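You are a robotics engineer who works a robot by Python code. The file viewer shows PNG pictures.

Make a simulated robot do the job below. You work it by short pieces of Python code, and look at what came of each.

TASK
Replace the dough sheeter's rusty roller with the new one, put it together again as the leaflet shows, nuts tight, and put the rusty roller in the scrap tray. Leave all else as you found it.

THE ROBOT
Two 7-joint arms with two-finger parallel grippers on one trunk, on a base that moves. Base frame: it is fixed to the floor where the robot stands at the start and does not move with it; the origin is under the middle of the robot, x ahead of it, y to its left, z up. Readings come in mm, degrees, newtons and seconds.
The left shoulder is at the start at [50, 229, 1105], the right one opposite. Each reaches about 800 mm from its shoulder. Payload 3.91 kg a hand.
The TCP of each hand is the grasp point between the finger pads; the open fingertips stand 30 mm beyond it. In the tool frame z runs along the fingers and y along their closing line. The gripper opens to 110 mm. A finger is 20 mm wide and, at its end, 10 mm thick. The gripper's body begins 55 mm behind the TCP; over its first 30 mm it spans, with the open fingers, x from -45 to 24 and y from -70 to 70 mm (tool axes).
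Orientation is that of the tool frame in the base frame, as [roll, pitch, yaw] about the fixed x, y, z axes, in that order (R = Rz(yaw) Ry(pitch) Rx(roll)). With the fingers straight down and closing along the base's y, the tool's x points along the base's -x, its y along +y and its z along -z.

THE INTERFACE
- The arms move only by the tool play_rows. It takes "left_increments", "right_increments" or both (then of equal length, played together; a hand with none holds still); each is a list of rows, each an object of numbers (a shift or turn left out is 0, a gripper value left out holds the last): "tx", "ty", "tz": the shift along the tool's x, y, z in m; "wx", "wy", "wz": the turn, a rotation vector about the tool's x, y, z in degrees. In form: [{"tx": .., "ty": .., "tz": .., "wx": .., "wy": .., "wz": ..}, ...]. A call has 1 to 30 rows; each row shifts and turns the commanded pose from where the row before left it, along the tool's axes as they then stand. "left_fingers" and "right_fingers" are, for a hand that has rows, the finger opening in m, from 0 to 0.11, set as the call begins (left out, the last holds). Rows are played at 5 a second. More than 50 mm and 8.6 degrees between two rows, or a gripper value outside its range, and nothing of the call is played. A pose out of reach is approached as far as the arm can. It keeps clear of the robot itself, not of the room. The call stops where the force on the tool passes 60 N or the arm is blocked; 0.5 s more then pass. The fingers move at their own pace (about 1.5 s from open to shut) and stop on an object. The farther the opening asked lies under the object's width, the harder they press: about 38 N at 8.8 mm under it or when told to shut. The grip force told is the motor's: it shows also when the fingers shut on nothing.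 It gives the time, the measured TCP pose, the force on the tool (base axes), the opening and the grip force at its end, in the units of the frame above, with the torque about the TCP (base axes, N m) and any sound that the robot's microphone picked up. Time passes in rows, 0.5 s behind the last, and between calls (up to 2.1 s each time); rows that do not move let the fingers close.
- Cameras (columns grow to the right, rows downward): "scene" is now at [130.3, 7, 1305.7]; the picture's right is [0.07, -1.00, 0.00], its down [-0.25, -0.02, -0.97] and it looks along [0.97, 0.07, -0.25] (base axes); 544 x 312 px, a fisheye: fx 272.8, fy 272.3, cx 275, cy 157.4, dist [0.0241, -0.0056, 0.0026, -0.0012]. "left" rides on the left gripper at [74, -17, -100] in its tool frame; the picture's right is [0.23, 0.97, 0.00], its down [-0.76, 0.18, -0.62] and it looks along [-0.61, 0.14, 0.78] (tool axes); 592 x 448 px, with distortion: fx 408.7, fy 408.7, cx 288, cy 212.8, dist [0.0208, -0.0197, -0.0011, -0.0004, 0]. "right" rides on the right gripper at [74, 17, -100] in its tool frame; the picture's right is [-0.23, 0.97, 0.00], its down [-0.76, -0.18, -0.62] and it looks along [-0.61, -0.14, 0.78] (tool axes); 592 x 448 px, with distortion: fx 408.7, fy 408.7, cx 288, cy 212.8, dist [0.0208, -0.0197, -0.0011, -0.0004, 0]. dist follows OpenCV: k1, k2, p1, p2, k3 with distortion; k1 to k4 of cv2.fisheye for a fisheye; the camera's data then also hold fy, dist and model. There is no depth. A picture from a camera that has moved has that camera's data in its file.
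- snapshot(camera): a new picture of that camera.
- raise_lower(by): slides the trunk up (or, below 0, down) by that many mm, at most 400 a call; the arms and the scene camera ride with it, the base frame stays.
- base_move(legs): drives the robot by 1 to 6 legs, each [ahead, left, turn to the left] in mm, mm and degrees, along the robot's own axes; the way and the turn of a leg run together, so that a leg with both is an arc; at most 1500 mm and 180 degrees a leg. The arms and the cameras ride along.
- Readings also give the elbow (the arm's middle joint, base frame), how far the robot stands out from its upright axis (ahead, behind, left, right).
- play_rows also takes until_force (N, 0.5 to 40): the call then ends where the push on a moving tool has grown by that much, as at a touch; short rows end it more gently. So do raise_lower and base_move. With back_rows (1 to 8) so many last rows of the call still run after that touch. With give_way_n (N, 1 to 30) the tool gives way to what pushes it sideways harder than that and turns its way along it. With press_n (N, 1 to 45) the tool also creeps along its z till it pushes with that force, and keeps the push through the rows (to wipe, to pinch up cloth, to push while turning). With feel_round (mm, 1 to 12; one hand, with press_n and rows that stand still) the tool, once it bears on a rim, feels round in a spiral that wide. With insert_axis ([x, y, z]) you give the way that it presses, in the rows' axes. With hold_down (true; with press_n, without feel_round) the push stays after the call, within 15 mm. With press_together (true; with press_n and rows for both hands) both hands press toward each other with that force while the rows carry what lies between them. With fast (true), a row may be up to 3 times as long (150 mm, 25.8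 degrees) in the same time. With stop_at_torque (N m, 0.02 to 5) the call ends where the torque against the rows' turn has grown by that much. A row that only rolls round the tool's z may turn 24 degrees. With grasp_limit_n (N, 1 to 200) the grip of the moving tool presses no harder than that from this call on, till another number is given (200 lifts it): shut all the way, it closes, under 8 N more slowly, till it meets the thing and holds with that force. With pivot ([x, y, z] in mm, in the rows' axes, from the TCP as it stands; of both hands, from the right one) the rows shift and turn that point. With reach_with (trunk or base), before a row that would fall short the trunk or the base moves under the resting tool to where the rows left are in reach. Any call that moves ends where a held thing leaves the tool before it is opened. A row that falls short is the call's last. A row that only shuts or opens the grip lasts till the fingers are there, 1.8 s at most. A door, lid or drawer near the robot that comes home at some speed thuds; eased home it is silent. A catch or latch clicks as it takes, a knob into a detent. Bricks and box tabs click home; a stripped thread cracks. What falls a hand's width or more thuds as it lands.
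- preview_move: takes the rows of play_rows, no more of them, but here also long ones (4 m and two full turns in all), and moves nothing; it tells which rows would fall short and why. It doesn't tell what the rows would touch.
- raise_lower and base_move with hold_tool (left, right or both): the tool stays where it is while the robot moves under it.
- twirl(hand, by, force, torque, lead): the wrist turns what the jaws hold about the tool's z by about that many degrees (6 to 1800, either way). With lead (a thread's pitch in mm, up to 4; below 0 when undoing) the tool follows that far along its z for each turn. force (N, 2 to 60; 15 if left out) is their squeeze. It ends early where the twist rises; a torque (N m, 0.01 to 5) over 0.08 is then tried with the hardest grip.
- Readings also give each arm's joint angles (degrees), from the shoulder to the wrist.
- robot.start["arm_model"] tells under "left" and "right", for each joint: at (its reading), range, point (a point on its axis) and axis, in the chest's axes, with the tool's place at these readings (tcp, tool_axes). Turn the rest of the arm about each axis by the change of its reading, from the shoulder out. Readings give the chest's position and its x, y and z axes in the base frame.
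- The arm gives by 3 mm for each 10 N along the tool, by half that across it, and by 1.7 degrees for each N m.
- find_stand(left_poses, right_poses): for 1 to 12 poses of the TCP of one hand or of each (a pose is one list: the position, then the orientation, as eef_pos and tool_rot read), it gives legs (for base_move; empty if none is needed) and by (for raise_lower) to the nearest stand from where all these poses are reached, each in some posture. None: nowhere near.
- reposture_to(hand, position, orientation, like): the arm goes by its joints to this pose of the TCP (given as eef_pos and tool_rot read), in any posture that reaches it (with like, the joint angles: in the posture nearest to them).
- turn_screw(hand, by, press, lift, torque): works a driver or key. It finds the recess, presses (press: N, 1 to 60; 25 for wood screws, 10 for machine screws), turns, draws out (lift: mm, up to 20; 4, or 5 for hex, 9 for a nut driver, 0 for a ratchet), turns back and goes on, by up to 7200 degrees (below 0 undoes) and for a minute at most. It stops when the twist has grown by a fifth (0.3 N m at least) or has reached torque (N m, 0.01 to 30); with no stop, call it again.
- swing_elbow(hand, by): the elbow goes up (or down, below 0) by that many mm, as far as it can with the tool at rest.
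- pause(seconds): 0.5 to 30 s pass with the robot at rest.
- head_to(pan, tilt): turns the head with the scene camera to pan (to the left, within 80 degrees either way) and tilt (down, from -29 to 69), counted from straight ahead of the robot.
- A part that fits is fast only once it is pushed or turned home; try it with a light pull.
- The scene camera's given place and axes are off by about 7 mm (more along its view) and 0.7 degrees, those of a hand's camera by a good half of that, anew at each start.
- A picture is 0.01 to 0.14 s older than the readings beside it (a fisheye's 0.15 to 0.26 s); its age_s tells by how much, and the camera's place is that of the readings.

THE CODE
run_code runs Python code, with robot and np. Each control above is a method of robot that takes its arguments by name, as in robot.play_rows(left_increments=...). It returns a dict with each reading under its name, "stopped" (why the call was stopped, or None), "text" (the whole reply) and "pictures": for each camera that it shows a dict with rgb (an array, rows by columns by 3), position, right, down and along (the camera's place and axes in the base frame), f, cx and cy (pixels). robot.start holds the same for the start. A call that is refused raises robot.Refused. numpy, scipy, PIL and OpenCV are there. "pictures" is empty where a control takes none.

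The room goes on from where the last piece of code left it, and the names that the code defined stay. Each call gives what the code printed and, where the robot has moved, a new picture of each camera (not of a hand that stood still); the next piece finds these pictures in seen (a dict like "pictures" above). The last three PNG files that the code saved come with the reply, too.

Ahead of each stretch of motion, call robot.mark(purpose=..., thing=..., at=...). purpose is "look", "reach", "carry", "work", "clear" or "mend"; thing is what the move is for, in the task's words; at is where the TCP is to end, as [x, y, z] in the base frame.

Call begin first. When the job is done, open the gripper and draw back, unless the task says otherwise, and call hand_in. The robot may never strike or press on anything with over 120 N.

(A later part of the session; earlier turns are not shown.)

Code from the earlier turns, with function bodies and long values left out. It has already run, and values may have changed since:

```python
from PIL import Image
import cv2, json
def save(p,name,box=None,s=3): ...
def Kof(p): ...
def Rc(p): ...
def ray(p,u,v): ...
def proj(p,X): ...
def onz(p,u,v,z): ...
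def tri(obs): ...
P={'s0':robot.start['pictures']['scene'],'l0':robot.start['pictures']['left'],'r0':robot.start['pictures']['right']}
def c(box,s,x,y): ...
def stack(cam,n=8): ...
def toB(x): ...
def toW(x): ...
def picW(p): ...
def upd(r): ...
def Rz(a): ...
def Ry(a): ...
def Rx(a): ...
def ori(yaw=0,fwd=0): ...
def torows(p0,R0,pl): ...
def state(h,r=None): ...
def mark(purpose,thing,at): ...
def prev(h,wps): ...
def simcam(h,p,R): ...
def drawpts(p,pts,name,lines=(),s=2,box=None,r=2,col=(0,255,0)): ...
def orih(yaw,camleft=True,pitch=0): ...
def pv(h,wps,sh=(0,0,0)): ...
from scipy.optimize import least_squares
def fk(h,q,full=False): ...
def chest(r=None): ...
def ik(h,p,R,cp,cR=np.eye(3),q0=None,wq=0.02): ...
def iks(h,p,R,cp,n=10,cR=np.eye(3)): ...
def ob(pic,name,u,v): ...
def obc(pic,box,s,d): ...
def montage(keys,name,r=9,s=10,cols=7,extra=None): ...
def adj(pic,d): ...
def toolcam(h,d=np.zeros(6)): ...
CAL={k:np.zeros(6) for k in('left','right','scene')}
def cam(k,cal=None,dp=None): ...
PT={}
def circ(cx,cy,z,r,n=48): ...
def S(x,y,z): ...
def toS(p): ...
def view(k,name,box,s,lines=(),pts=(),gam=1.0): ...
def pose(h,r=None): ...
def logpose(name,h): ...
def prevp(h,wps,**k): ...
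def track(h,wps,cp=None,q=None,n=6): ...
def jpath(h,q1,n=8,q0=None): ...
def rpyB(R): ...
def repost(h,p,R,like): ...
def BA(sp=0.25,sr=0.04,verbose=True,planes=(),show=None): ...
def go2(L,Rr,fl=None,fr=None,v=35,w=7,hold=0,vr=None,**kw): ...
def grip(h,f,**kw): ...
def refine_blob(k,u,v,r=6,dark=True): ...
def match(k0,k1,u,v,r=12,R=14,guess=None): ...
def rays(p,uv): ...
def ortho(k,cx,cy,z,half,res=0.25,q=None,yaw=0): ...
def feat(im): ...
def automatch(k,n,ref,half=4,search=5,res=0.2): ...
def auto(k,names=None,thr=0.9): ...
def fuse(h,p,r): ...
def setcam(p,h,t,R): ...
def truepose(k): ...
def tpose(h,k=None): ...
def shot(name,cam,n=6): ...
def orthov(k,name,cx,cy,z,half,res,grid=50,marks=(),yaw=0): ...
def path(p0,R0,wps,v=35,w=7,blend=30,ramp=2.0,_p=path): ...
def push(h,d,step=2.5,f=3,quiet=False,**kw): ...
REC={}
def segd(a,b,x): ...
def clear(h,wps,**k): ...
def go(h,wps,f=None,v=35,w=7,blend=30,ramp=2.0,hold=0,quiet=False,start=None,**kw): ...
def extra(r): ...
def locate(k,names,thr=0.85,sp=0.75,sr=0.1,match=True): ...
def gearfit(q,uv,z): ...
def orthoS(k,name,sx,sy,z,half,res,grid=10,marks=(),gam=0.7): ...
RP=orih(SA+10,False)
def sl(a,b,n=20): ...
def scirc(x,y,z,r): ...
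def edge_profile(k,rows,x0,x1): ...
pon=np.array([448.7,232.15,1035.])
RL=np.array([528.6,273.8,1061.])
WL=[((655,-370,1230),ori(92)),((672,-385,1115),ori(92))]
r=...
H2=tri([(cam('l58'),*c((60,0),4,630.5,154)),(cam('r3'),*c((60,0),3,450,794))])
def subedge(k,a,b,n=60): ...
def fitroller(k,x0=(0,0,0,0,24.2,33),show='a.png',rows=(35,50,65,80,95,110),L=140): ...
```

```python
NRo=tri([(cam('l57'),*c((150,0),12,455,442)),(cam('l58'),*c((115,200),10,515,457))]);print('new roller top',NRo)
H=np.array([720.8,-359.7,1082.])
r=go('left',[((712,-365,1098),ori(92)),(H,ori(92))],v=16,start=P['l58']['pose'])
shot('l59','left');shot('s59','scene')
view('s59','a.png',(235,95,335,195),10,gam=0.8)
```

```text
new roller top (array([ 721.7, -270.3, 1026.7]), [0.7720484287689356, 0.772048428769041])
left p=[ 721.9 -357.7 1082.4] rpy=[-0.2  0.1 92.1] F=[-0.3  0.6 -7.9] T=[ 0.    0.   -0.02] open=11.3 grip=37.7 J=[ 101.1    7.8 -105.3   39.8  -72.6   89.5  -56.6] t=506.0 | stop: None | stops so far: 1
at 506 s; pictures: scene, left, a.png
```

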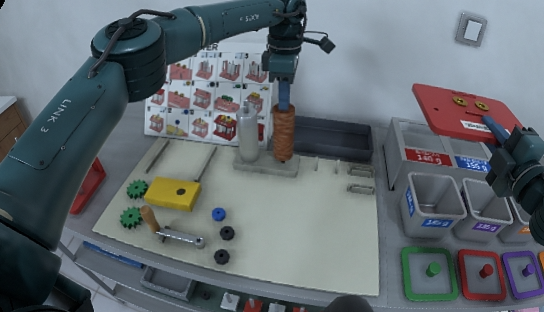

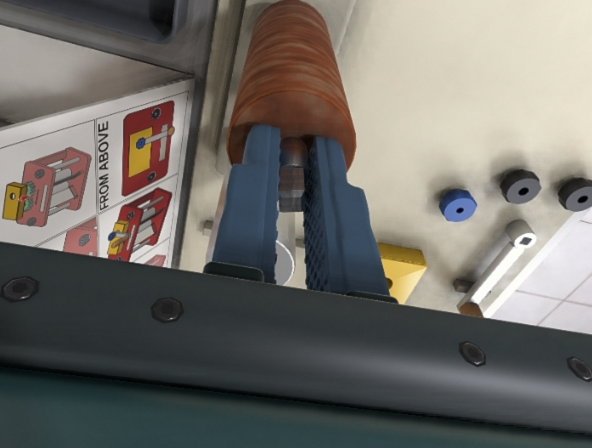

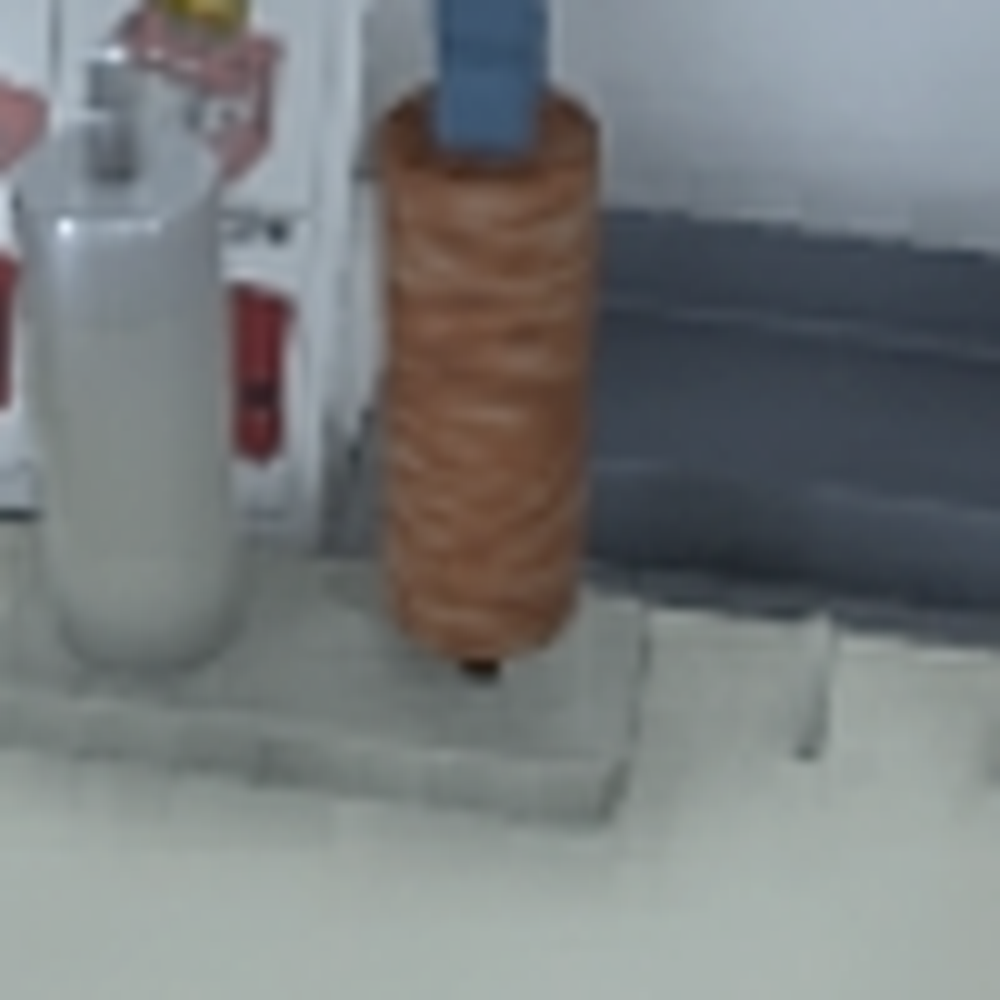

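```python
p_,R_=P['l59']['pose']
rows=torows(p_,R_,[(p_+[-0.4,-0.7,-2.5],R_),(p_+[-0.7,-1.2,-5],R_)]+[(p_+[-0.7,-1.2,-5-2.5*i],R_) for i in range(1,11)])
r=upd(robot.play_rows(left_increments=rows,until_force=8));print(state('left'),r['stopped'])
```

```text
left p=[ 721.1 -359.9 1061.9] rpy=[-0.3  0.3 92.1] F=[ 0.4 -0.8 -6.2] T=[-0.08 -0.    0.03] open=11.3 grip=37.8 J=[  99.4    8.7 -105.5   41.9  -73.3   87.2  -55.4] t=508.9 stopped in row 12 (left hand): the force on the tool changed by as much as was asked; the commanded pose now lies on the row's line, as far along as the tool got
at 509 s; pictures: scene, left
```

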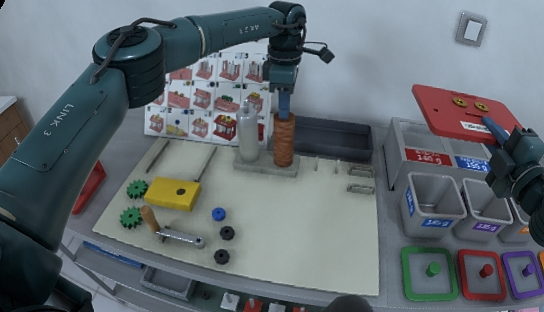

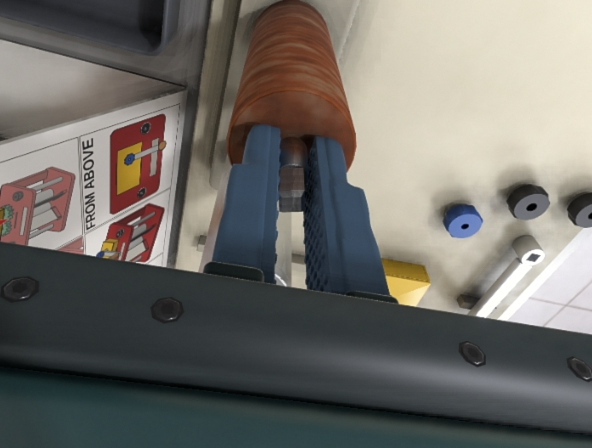

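```python
shot('l60','left');REC['rusty_park']=P['l60']['pose'];p0=REC['rusty_park'][0]
mark('clear','rusty roller',p0+[0,0,40]);grip('left',32)
NRp=np.array([721.7,-270.3,1060.5])
mark('reach','new roller',NRp)
WL=[p0+[0,0,42],(NRp+[0,0,44],ori(92))]
if prevp('left',WL,v=22,blend=8):
    r=go('left',WL,v=22,blend=8);shot('l61','left');shot('s61','scene')
    a=orthov('l61',None,721.7,-270.3,1027,32,0.1,grid=10);b=orthov('l61',None,721.7,-270.3,1059.5,(16,16),0.05,grid=5)
    Image.fromarray(np.hstack([a,b])).save('a.png');view('s61','b.png',(225,85,325,185),8,gam=0.8)
```

```text
left p=[ 721.5 -359.9 1060.5] rpy=[-0.1 -0.4 92.2] F=[-0.1  0.2  0.7] T=[ 0.    0.01 -0.03] open=32.6 grip=0.2 J=[  99.2    8.  -105.7   40.8  -73.5   87.6  -55.8] t=510.2 | stop: None | stops so far: 1
9 every row is in reach
left p=[ 721.  -270.4 1105.4] rpy=[-0.3  0.2 92.2] F=[ 0.1  0.8 -0.2] T=[ 0.01 -0.03  0.04] open=32.6 grip=0.1 J=[ 103.7   19.4 -104.5   45.6  -73.8   91.7  -62.1] t=512.3 | stop: None | stops so far: 1
at 512 s; pictures: scene, left, a.png, b.png
```

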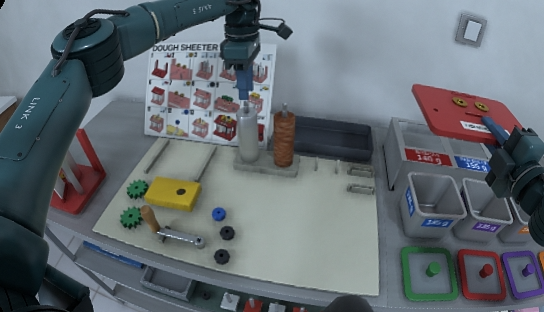

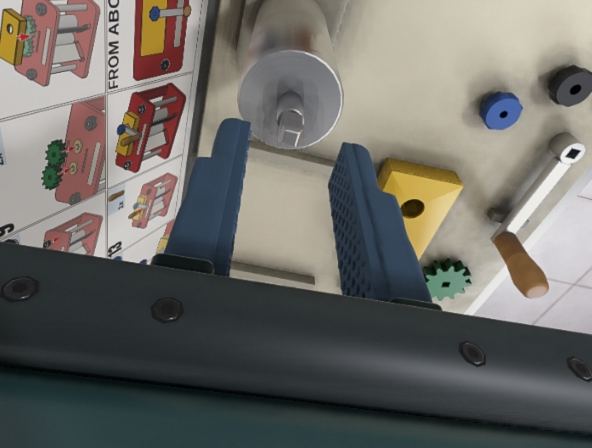

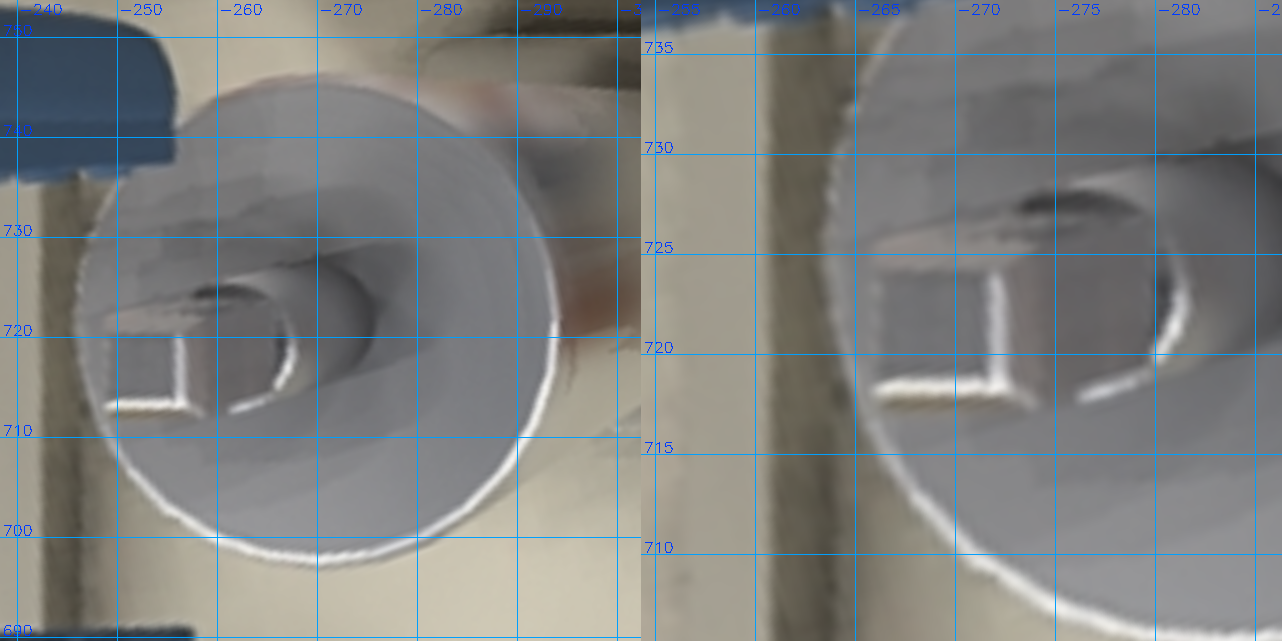

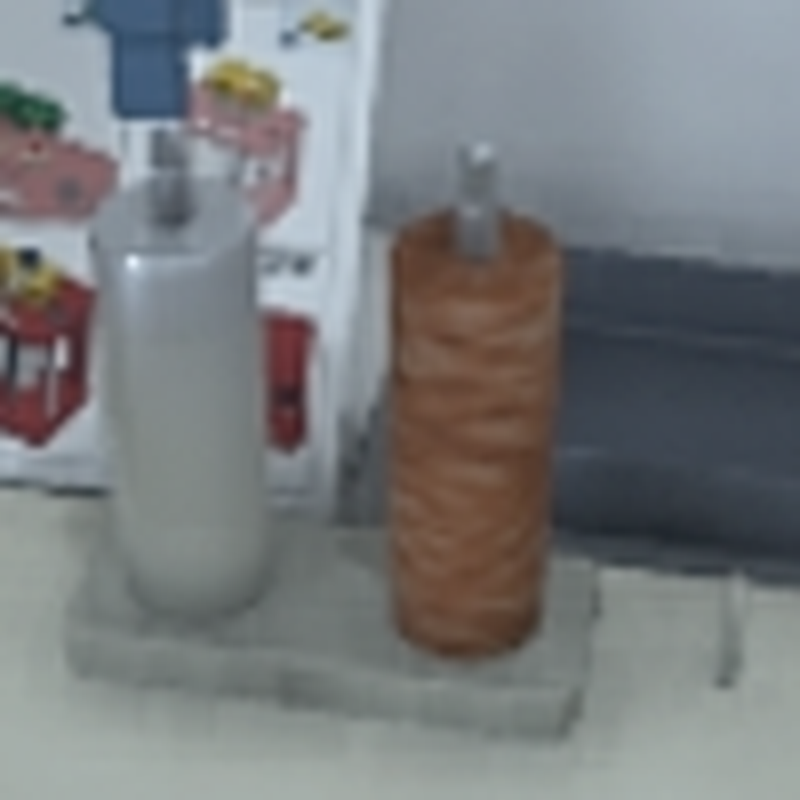

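```python
NRp=np.array([721.0,-269.9,1060.5])
r=go('left',[(NRp+[0,0,20],ori(78.3)),NRp],v=13,w=5,start=P['l61']['pose'])
shot('l62','left')
r=grip('left',0)
shot('l63','left')
mark('carry','new roller',RL)
r=push('left',[0,0,30],step=3,f=22)
shot('l64','left')
a=P['l54']['rgb'][0:240,200:380];b=P['l64']['rgb'][0:240,200:380];save(np.hstack([a,b]),'a.png',None,4)
```

```text
left p=[ 719.9 -267.9 1059.3] rpy=[ 0.1  0.1 78.1] F=[ 0.6 -0.4 -0.4] T=[0.01 0.03 0.  ] open=32.6 grip=0.0 J=[  99.4   20.6 -104.5   47.9  -75.9   87.7  -75.1] t=514.0 | stop: None | stops so far: 1
left p=[ 722.2 -269.3 1060.1] rpy=[ 0.1  0.1 78.2] F=[0.7 1.5 0.3] T=[ 0.03 -0.04 -0.02] open=11.2 grip=38.0 J=[  99.4   20.2 -104.5   47.2  -75.9   87.9  -75.4] t=514.8 | stop: None | stops so far: 1
left p=[ 721.9 -269.  1089.6] rpy=[ 0.2  0.1 78.1] F=[ 0.2 -0.2 -8. ] T=[ 0.   -0.04 -0.01] open=11.2 grip=37.8 J=[ 101.9   19.6 -103.6   45.8  -75.3   91.1  -76.1] t=517.9 | stop: None | stops so far: 1
at 518 s; pictures: scene, left, a.png
```

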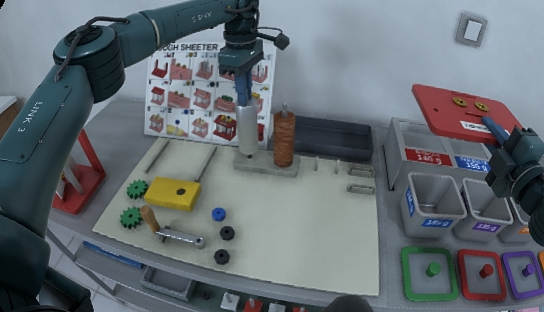

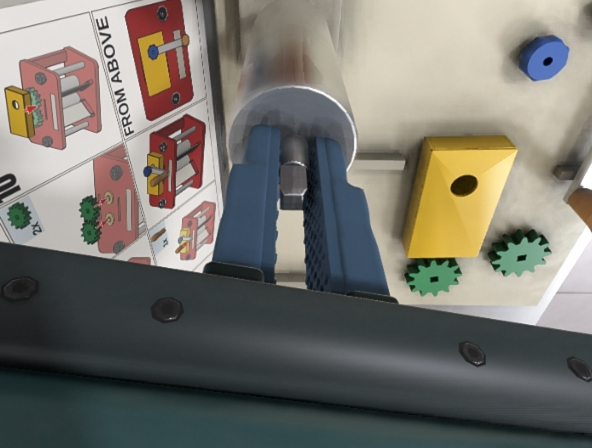

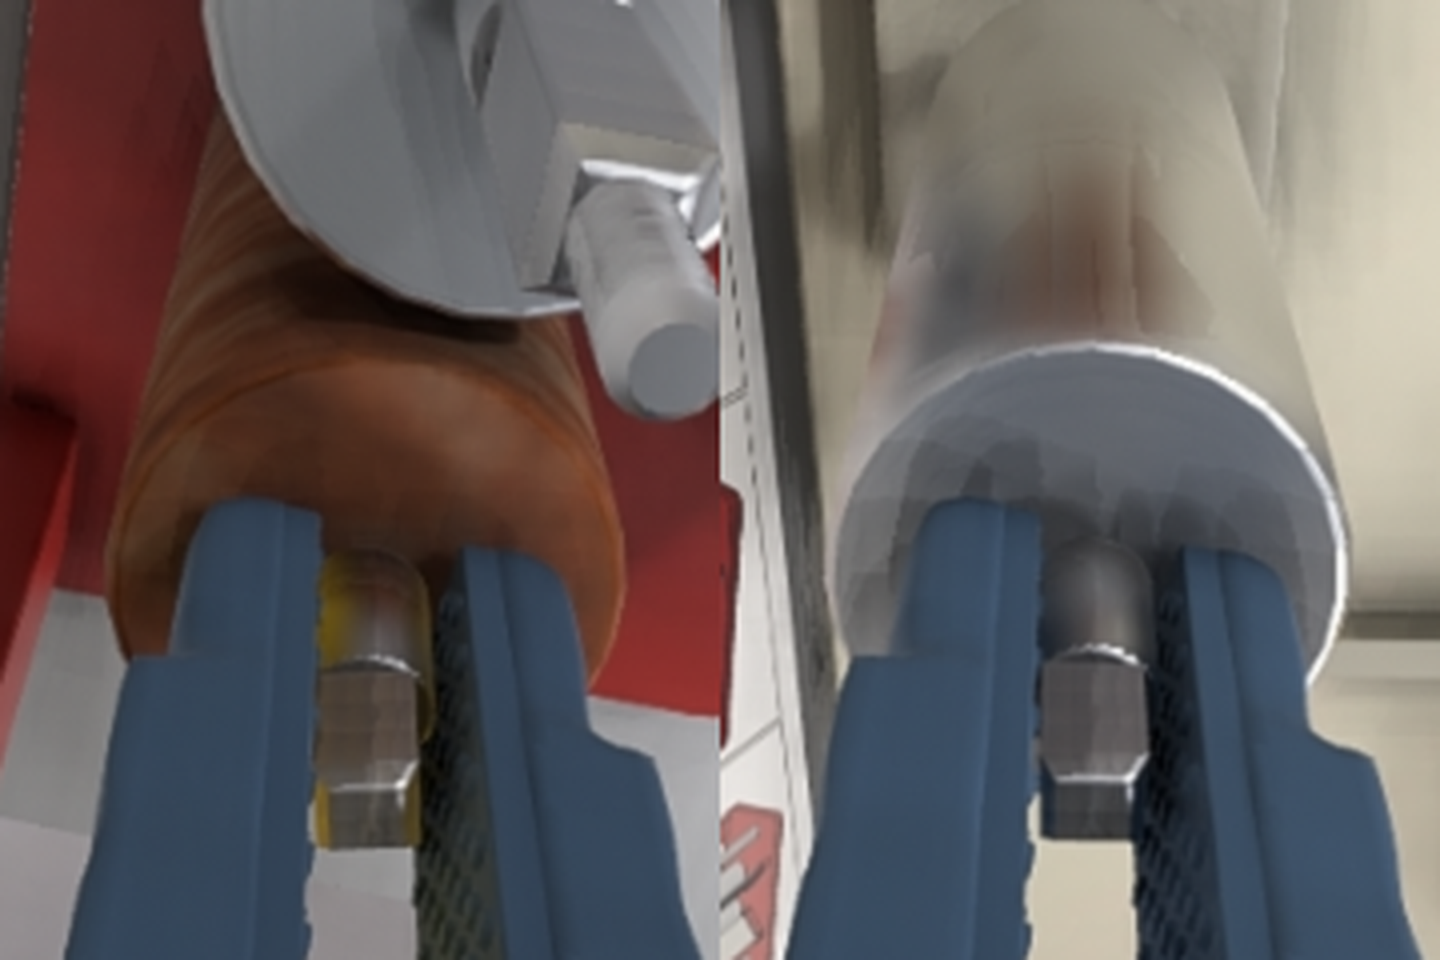

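```python
WL=[((680,-280,1160),ori(84)),((640,-317,1302),ori(92))]
if prevp('left',WL,v=32):
    r=go('left',WL,v=32,ramp=3)
    cp,cR=chest();hd=np.degrees(np.arctan2(cR[1,0],cR[0,0]));d=Rz(-hd/2)@(np.array([-12,124,0])-cp*[1,1,0]);print(hd,d)
    r=upd(robot.base_move(legs=[[float(d[0]),float(d[1]),float(-hd)]]));print(r['stopped'],chest()[0],r['robot x, y, heading'])
    print(state('left'));print(state('right'));shot('l65','left');shot('s65','scene')
```

```text
10 every row is in reach
left p=[ 639.7 -316.1 1302.5] rpy=[-0.1 -0.2 92. ] F=[-0.6 -0.1 -7.5] T=[0.05 0.02 0.  ] open=11.2 grip=37.6 J=[123.5  17.1 -99.1  50.3 -65.7 110.9 -52. ] t=520.5 | stop: None | stops so far: 1
-0.7636370854981512 [-112.6  589.9    0. ]
None [ -10.9  118.8 1214.1] [294.0, -391.7, 27.5]
left p=[ 530.5  272.1 1301.9] rpy=[-0.  -0.2 92.5] F=[ 0.9 -0.2 -7.7] T=[ 0.02 -0.    0.03] open=11.2 grip=38.2 J=[123.5  17.1 -99.1  50.5 -65.7 110.9 -51.9] t=526.4
right p=[ 483.8 -161.9 1145.3] rpy=[-89.9   0.  102.1] F=[  0.1   0.3 -12.4] T=[-0.16  0.69  0.01] open=12.0 grip=38.4 J=[ 78.7  82.8 -93.3 132.3 -22.8 -39.1  15.3] t=526.4
at 526 s; pictures: scene, right, left
```

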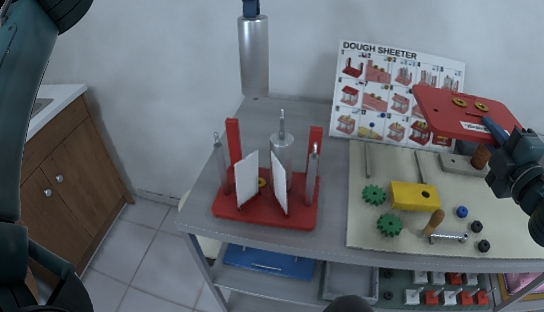

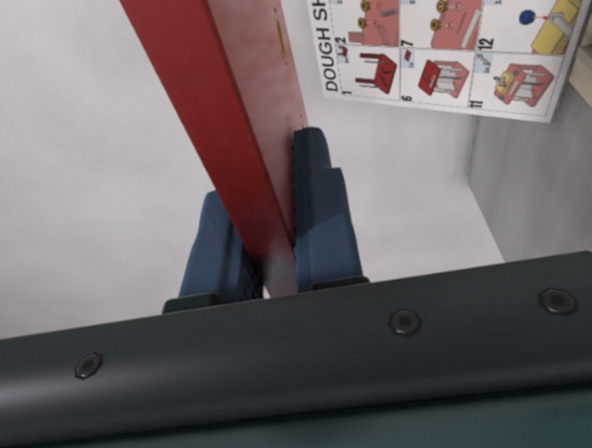

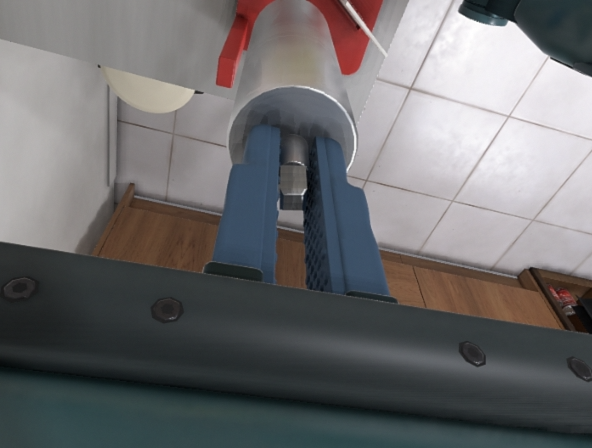

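```python
r=go('left',[((532,278,1230),ori(92.1)),(532,278,1130),((529.3,274.6,1091),ori(92.1))],v=24,ramp=3)
shot('l66','left');shot('s66','scene')
a=P['l55']['rgb'][0:260,130:500];b=P['l66']['rgb'][0:260,130:500];save(np.vstack([a,b]),'a.png',None,2.6)
print(P['l55']['pose'][0],P['l66']['pose'][0])
```

```text
left p=[ 529.6  275.  1091.6] rpy=[-0.1 -0.3 92. ] F=[ 0.3  1.4 -7.4] T=[ 0.05 -0.01 -0.01] open=11.2 grip=37.6 J=[ 107.1   29.  -104.7   77.8  -74.4   87.2  -41.1] t=529.2 | stop: None | stops so far: 1
[ 529.3  274.4 1091.1] [ 529.6  275.  1091.6]
at 529 s; pictures: scene, left, a.png
```

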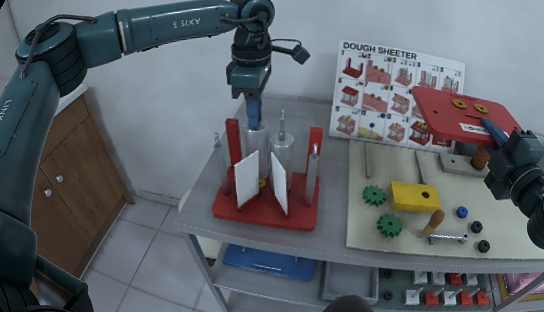

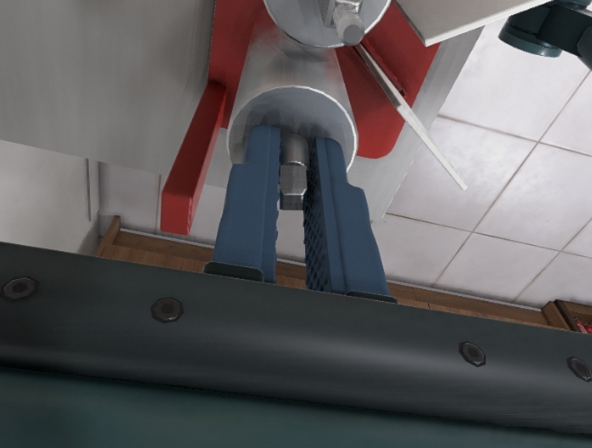

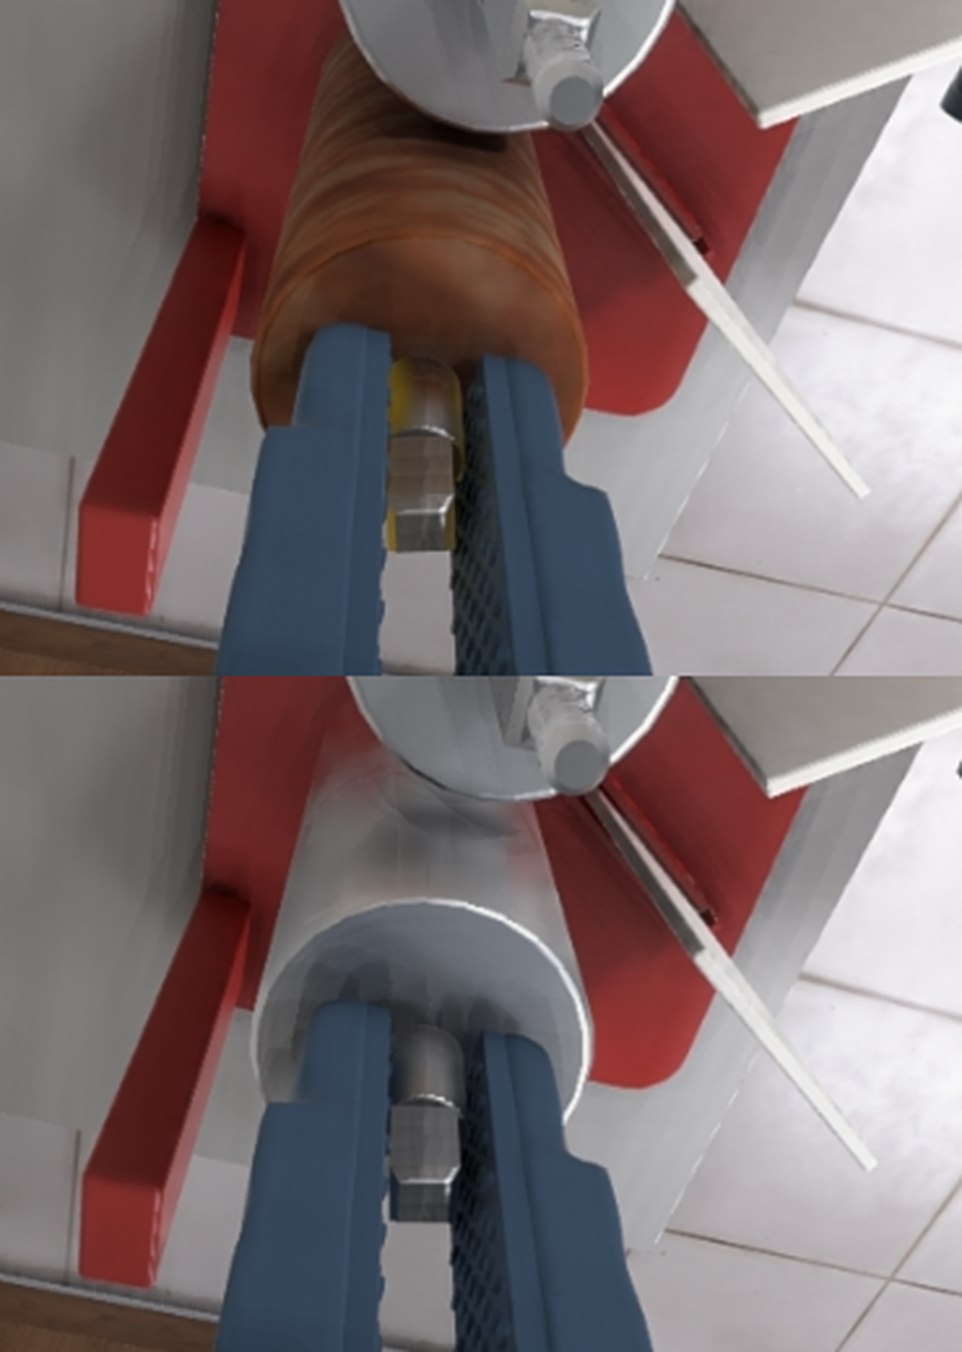

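```python
def regist(k0,k1,X,half=8,search=6,res=0.3):
    t=feat(ortho(k0,*X,half,res));im=feat(ortho(k1,*X,half+search,res))
    m=cv2.matchTemplate(im,t,cv2.TM_CCOEFF_NORMED);_,mx,_,(j,i)=cv2.minMaxLoc(m)
    if not(0<i<m.shape[0]-1 and 0<j<m.shape[1]-1): return None
    di=0.5*(m[i-1,j]-m[i+1,j])/(m[i-1,j]-2*m[i,j]+m[i+1,j]);dj=0.5*(m[i,j-1]-m[i,j+1])/(m[i,j-1]-2*m[i,j]+m[i,j+1])
    return np.array([search-(i+di)*res,search-(j+dj)*res,mx])
LM=[onz(cam('l55'),*c((130,0),2.6,*u),z) for u,z in[((205,215),882),((660,400),882),((703,245),890),((765,125),1028),((865,492),1028),((115,610),1030),((690,283),1028)]]
with np.printoptions(precision=2):
    for X in LM: print(X,regist('l55','l54',X),regist('l55','l66',X),regist('l55','l53',X))
    for k,off in(('l54',[0,0,185]),('l55',[0,0,185]),('l66',[0.9,0.3,185])):
        p_,R_=P[k]['pose'];print(k,p_,p_+R_@off)
```

```text
[578.88 330.7  882.  ] [ 0.38 -1.57  1.  ] [ 0.59 -0.36  0.99] [ 0.84 -1.11  0.99]
[422.05 353.85 882.  ] [ 0.67 -1.6   1.  ] [ 0.28 -0.11  1.  ] [ 0.7  -2.19  0.99]
[434.31 297.8  890.  ] [ 0.89 -1.18  0.95] [-0.26 -0.29  0.99] None
[ 486.21  233.37 1028.  ] [ 0.39 -1.18  0.85] [-0.28 -0.51  0.99] [ 0.91 -0.58  0.9 ]
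[ 436.48  290.02 1028.  ] [ 1.27 -1.45  0.73] [-0.57 -0.02  0.99] [ 0.64 -0.59  0.9 ]
[ 571.56  355.81 1030.  ] None [0.24 0.47 0.95] [-4.96 -5.32  0.39]
[ 486.48  259.59 1028.  ] None [-0.09 -0.33  0.99] [ 1.29 -0.83  0.92]
l54 [ 529.29  273.26 1060.65] [528.73 273.31 875.65]
l55 [ 529.34  274.43 1091.06] [528.5  274.86 906.07]
l66 [ 529.59  274.99 1091.56] [529.6  274.97 906.56]
at 529 s; pictures: none, as the robot has not moved
```

```python
p_,R_=P['l66']['pose']
rows=torows(p_,R_,[(p_+[-0.7,-0.2,-4],R_),(p_+[-1.3,-0.4,-8],R_),(p_+[-1.3,-0.4,-11],R_)]+[(p_+[-1.3,-0.4,-11-2.5*i],R_) for i in range(1,12)])
r=upd(robot.play_rows(left_increments=rows,until_force=10));print(state('left'),r['stopped'],extra(r))
shot('l67','left')
with np.printoptions(precision=2):
    for X in LM[:5]: print(X,regist('l55','l67',X))
```

```text
left p=[ 527.4  273.4 1060.2] rpy=[-0.2 -0.3 92. ] F=[ 0.3  0.5 -6.2] T=[ 0.03 -0.01  0.02] open=11.2 grip=37.4 J=[ 104.2   29.4 -105.6   79.3  -76.7   84.1  -40.1] t=532.6 stopped in row 14 (left hand): the force on the tool changed by as much as was asked; the commanded pose now lies on the row's line, as far along as the tool got stops so far: 1
[578.88 330.7  882.  ] [-0.13 -1.83  0.99]
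[422.05 353.85 882.  ] [-0.17 -1.85  1.  ]
[434.31 297.8  890.  ] [ 0.26 -1.5   0.91]
[ 486.21  233.37 1028.  ] [-0.29 -1.72  0.86]
[ 436.48  290.02 1028.  ] [ 0.24 -1.84  0.72]
at 533 s; pictures: scene, left
```

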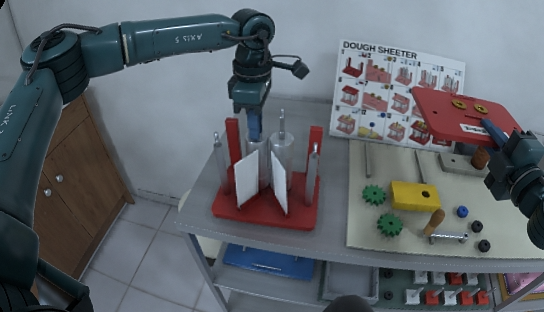

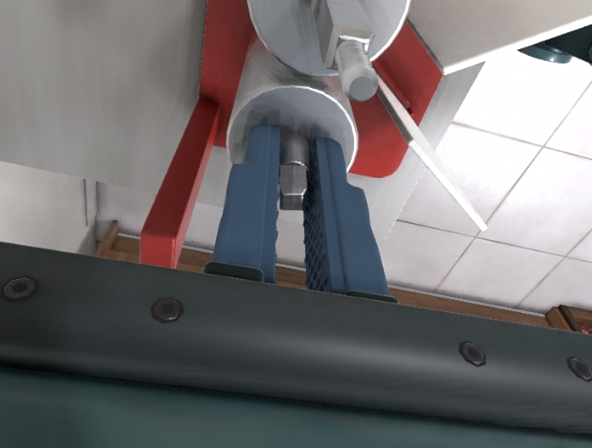

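```python
p0=P['l67']['pose'][0]
mark('clear','new roller',(515,205,1200));grip('left',30)
WL=[p0+[0,0,80],((515,205,1200),ori(92))]
p_,R_=pose('left');rows=torows(p_,R_,path(p_,R_,WL,25,7))
r=upd(robot.play_rows(left_increments=rows[:3]))
r=upd(robot.play_rows(left_increments=rows[3:]+[dict(tz=0.0)]*2,left_fingers=0.11));print(state('left'),r['stopped'])
shot('l68','left',10)
view('l68','a.png',(130,0,470,240),4,gam=0.8,lines=[scirc(44.6,26.7,1028,24.2),scirc(44.6,-26.7,1028,24.2),scirc(0,95,1060.3,3.2),scirc(0,-95,1060.3,3.2),scirc(44.6,26.7,1060,3),scirc(44.6,-26.7,1097.5,2.2)])
```

```text
left p=[ 527.8  274.3 1059.6] rpy=[-0.2  0.1 92. ] F=[-0.1  0.2  0.5] T=[0.   0.02 0.  ] open=30.3 grip=0.1 J=[ 104.    29.7 -105.5   79.2  -76.6   83.8  -40.4] t=533.8 | stop: None | stops so far: 1
left p=[ 515.   206.6 1198.1] rpy=[-0. -0. 92.] F=[-0.1  0.2  0.2] T=[0.   0.01 0.  ] open=110.1 grip=0.0 J=[114.6  18.  -97.8  68.5 -68.3  98.6 -37.1] t=536.4 None
at 536 s; pictures: scene, left, a.png
```

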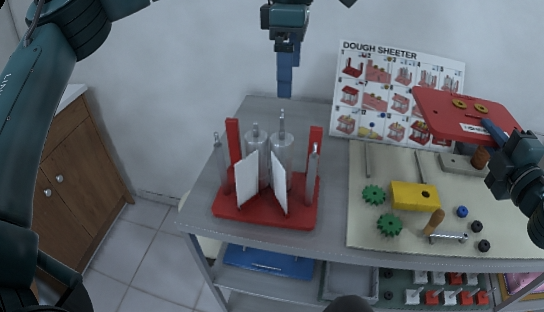

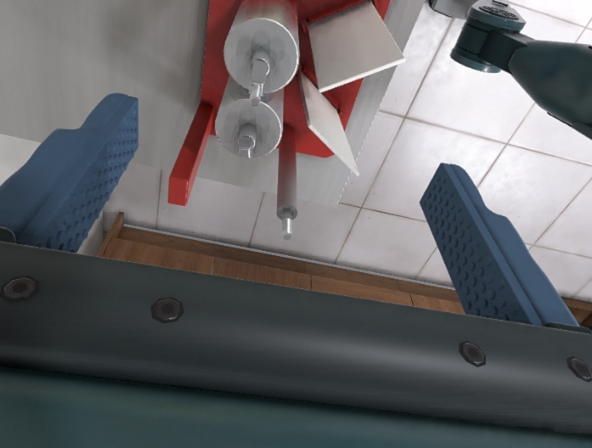

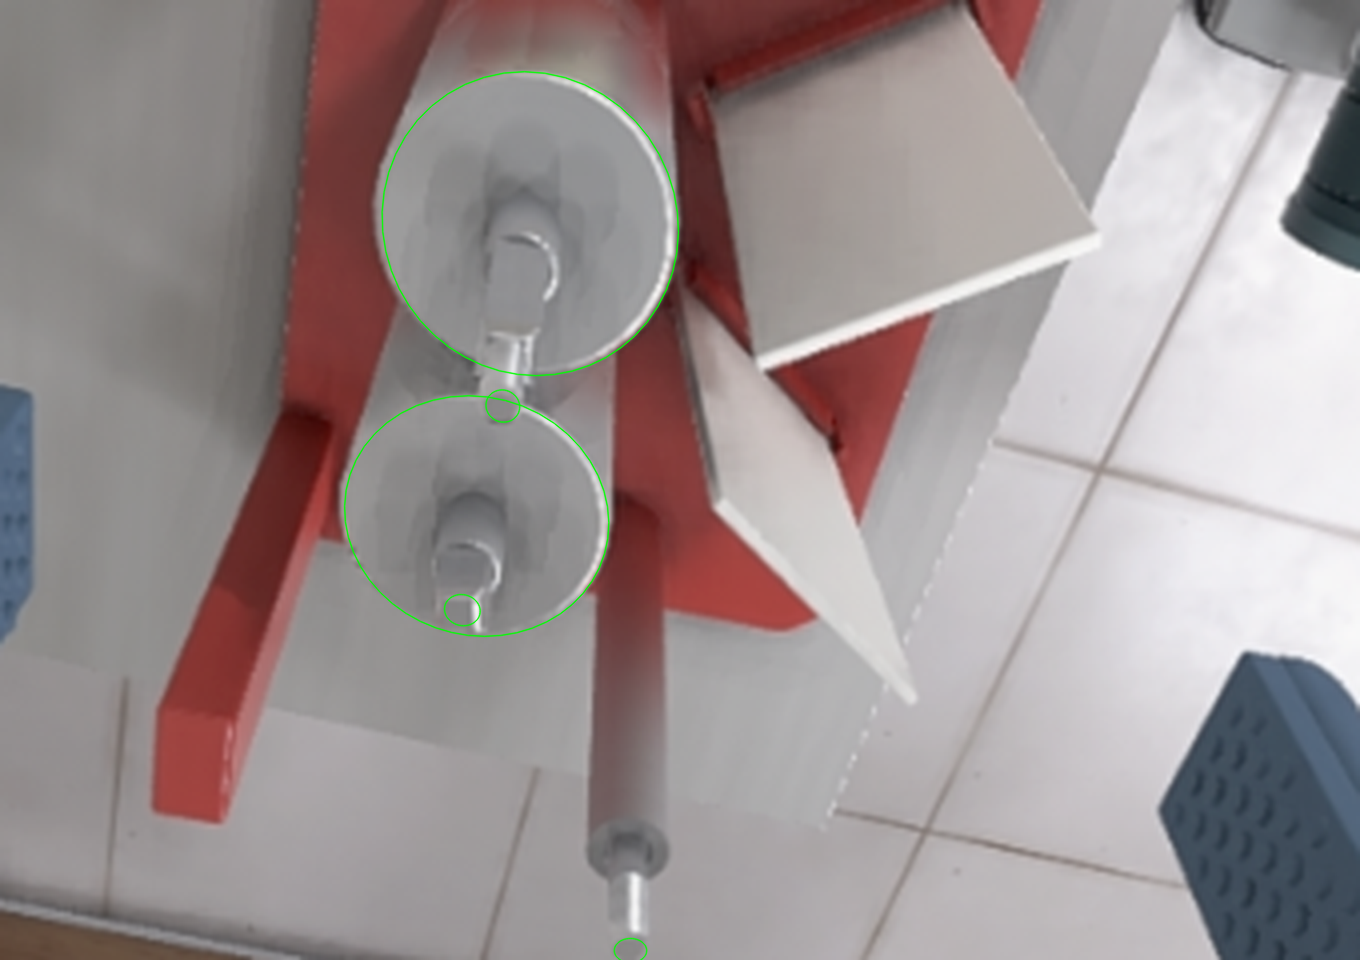

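```python
PT['stud']=S(44.6,-26.7,1097.5);PT['rollR']=S(44.6,-26.7,1028);PT['rollL']=S(44.6,26.7,1028)
mark('carry','top plate',pon)
WR=[(np.array([460,40,1122.]),RP),(pon+[0,0,76],RP)]
if prevp('right',WR,v=25):
    r=go('right',WR,v=25,ramp=3);shot('r69','right');shot('l69','left',10)
    print(P['l68']['pose'][0],P['l69']['pose'][0])
    view('l69','a.png',(100,0,500,300),3.5,gam=0.8)
    a=P['r51']['rgb'][0:300,230:592];b=P['r69']['rgb'][0:300,230:592];save(np.hstack([a,b]),'b.png',None,2);print(P['r51']['pose'][0],P['r69']['pose'][0])
```

```text
18 every row is in reach
right p=[ 450.9  231.4 1111.5] rpy=[-90.    0.1 102.3] F=[  1.2  -0.4 -11.9] T=[-0.19  0.68  0.  ] open=12.0 grip=37.9 J=[ 71.4   2.1 -94.6 107.9 -19.5 -93.7  -0.9] t=540.5 | stop: None | stops so far: 1
[ 515.   206.6 1198.1] [ 515.1  206.9 1198.1]
[ 448.1  231.3 1117.1] [ 450.9  231.4 1111.5]
at 541 s; pictures: scene, right, a.png, b.png
```

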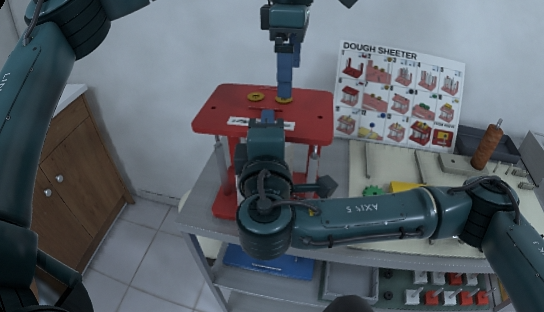

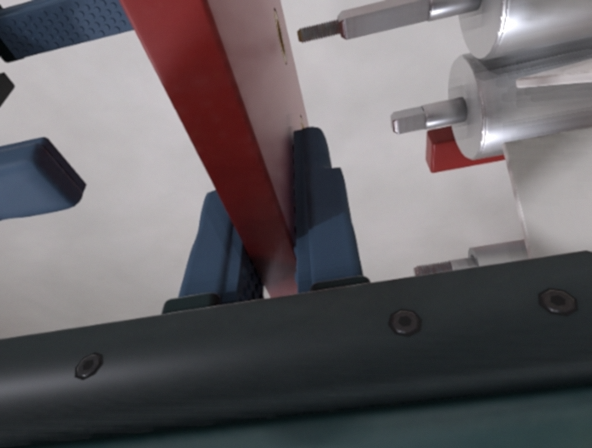

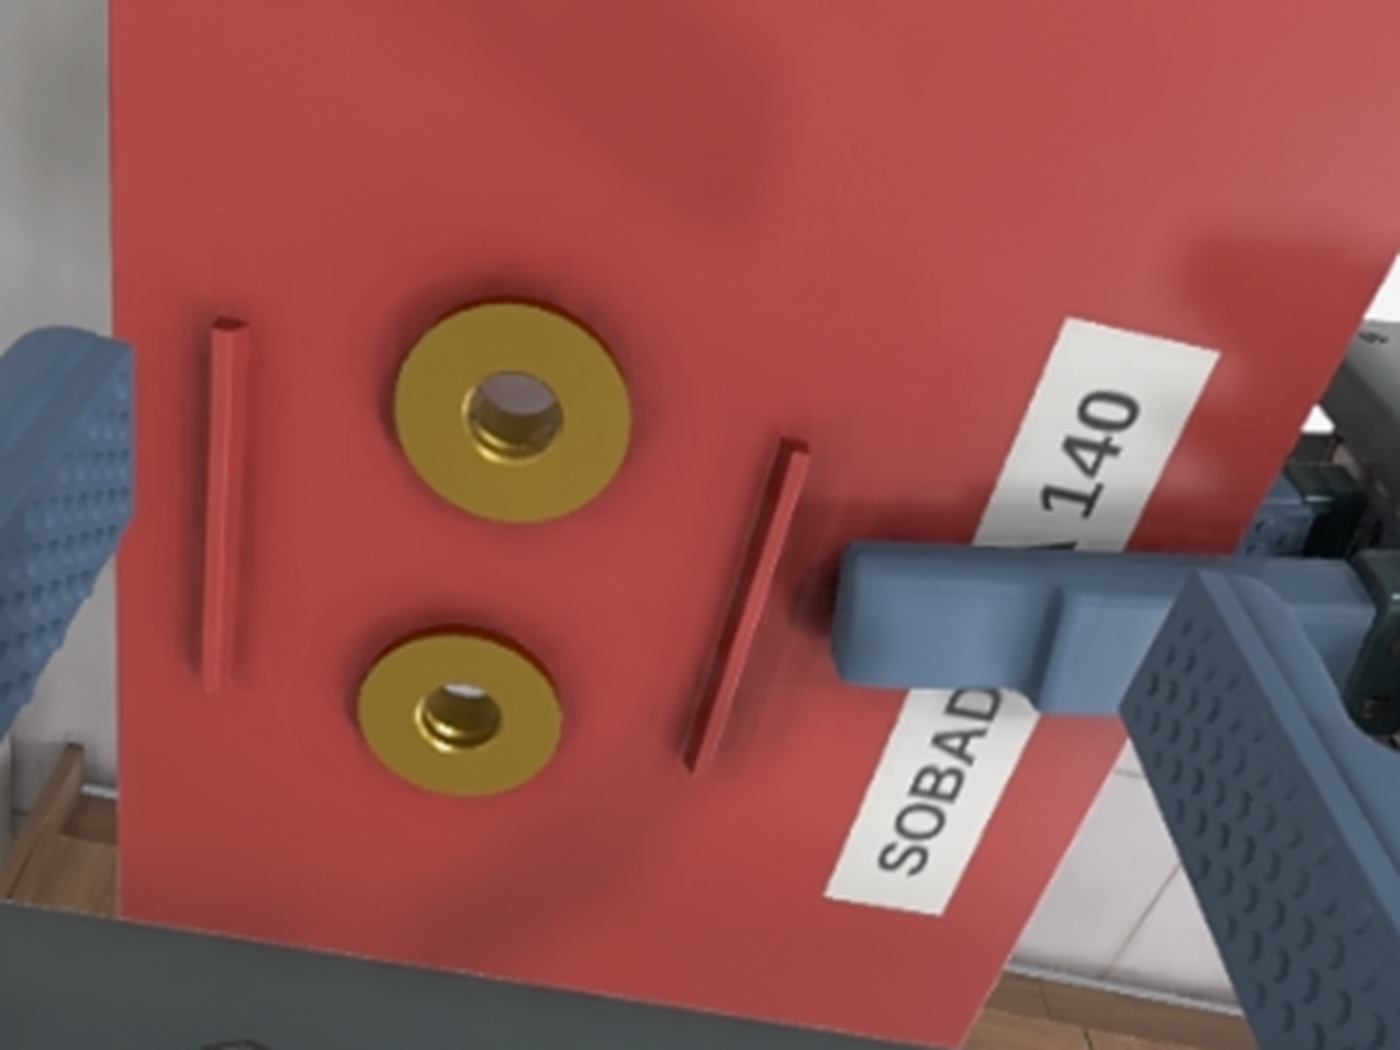

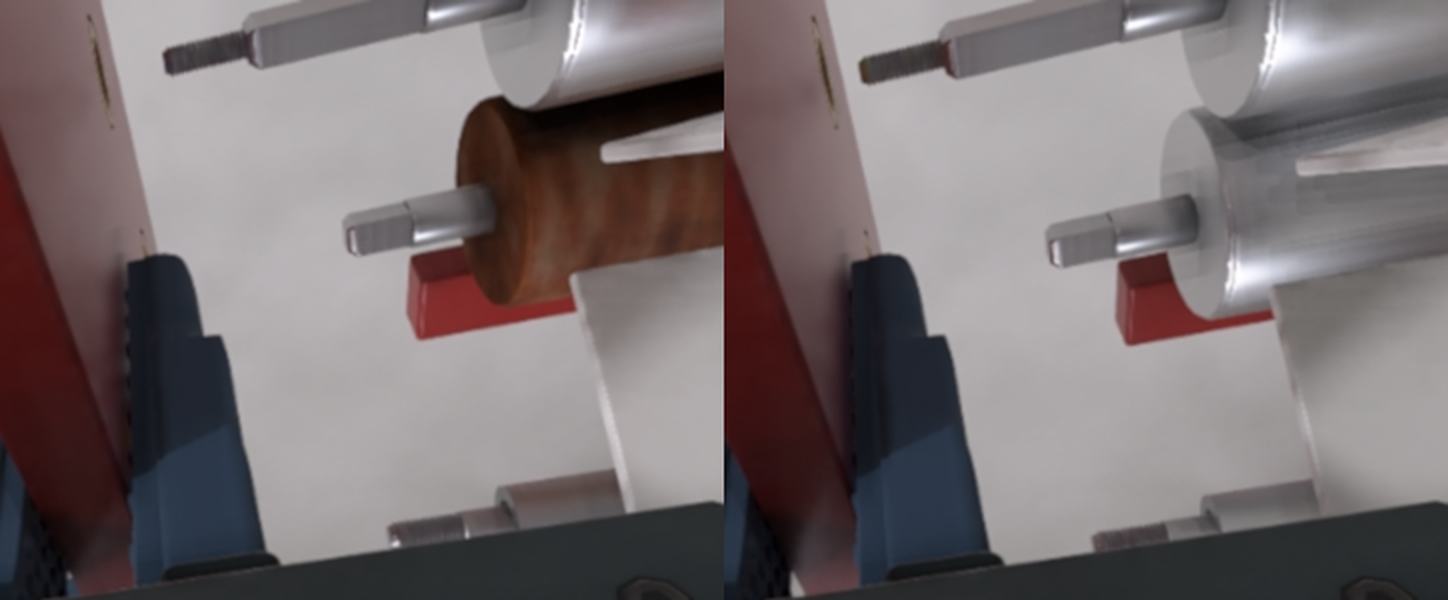

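```python
def fitcircle(k,X,r,z,rr=2.0,n=48,ang=None,q=None):
    q=q or cam(k);cn=np.array(X[:2],float)
    for it in range(3):
        pts=[]
        for a in (np.linspace(0,2*np.pi,n,endpoint=False) if ang is None else np.radians(ang)):
            e=np.array([np.cos(a),np.sin(a)]);u=subedge(k,proj(q,np.r_[cn+(r-rr)*e,z])[0],proj(q,np.r_[cn+(r+rr)*e,z])[0]);pts.append(onz(q,*u,z)[:2])
        pts=np.array(pts);s=least_squares(lambda x:(np.linalg.norm(pts-x[:2],axis=1)-x[2])/0.15,np.r_[cn,r],loss='cauchy');cn=s.x[:2];r=s.x[2]
    return np.r_[cn,z],r,np.median(abs(s.fun))*0.15
with np.printoptions(precision=2):
    for k in('l46','l38','l39'):
        for y in(-26.7,26.7):
            u=proj(cam(k),S(44.6,y,1046))[0]
            if k=='l46': X,r_,e=fitcircle(k,S(44.6,y,1046),15,1046.0);print(k,toS(X),r_,e)
    for n,y in(('rollR',-26.7),('rollL',26.7)):
        X,r_,e=fitcircle('l68',S(44.6,y,1028),24.2,1028,rr=1.5);print('l68',toS(X),r_,e)
    print('stud',toS(onz(cam('l68'),*c((130,0),4,501,405),1097.5)),'rod',toS(onz(cam('l68'),*c((130,0),4,628,949),1060.3)))
    print('floor shift',match('l68','l69',120,215,r=10)-[120,215],match('l68','l69',497,292,r=8)-[497,292],match('l68','l69',520,100,r=15)-[520,100])
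view('l68','a.png',(235,80,310,250),7,gam=1.3)
```

```text
l46 [  45.49  -26.97 1046.  ] 16.022273534688573 0.06120606719968524
l46 [  45.18   26.14 1046.  ] 16.05312942030702 0.11080677282112017
l68 [  45.14  -26.7  1028.  ] 24.133127425338607 0.2244416563536156
l68 [  44.98   26.54 1028.  ] 24.27987708271945 0.5363705659961475
stud [  44.78  -26.75 1097.5 ] rod [   0.45   94.8  1060.3 ]
floor shift [ 0.43 -0.25] [0.02 0.03] [-87.86   7.1 ]
at 541 s; pictures: a.png
```

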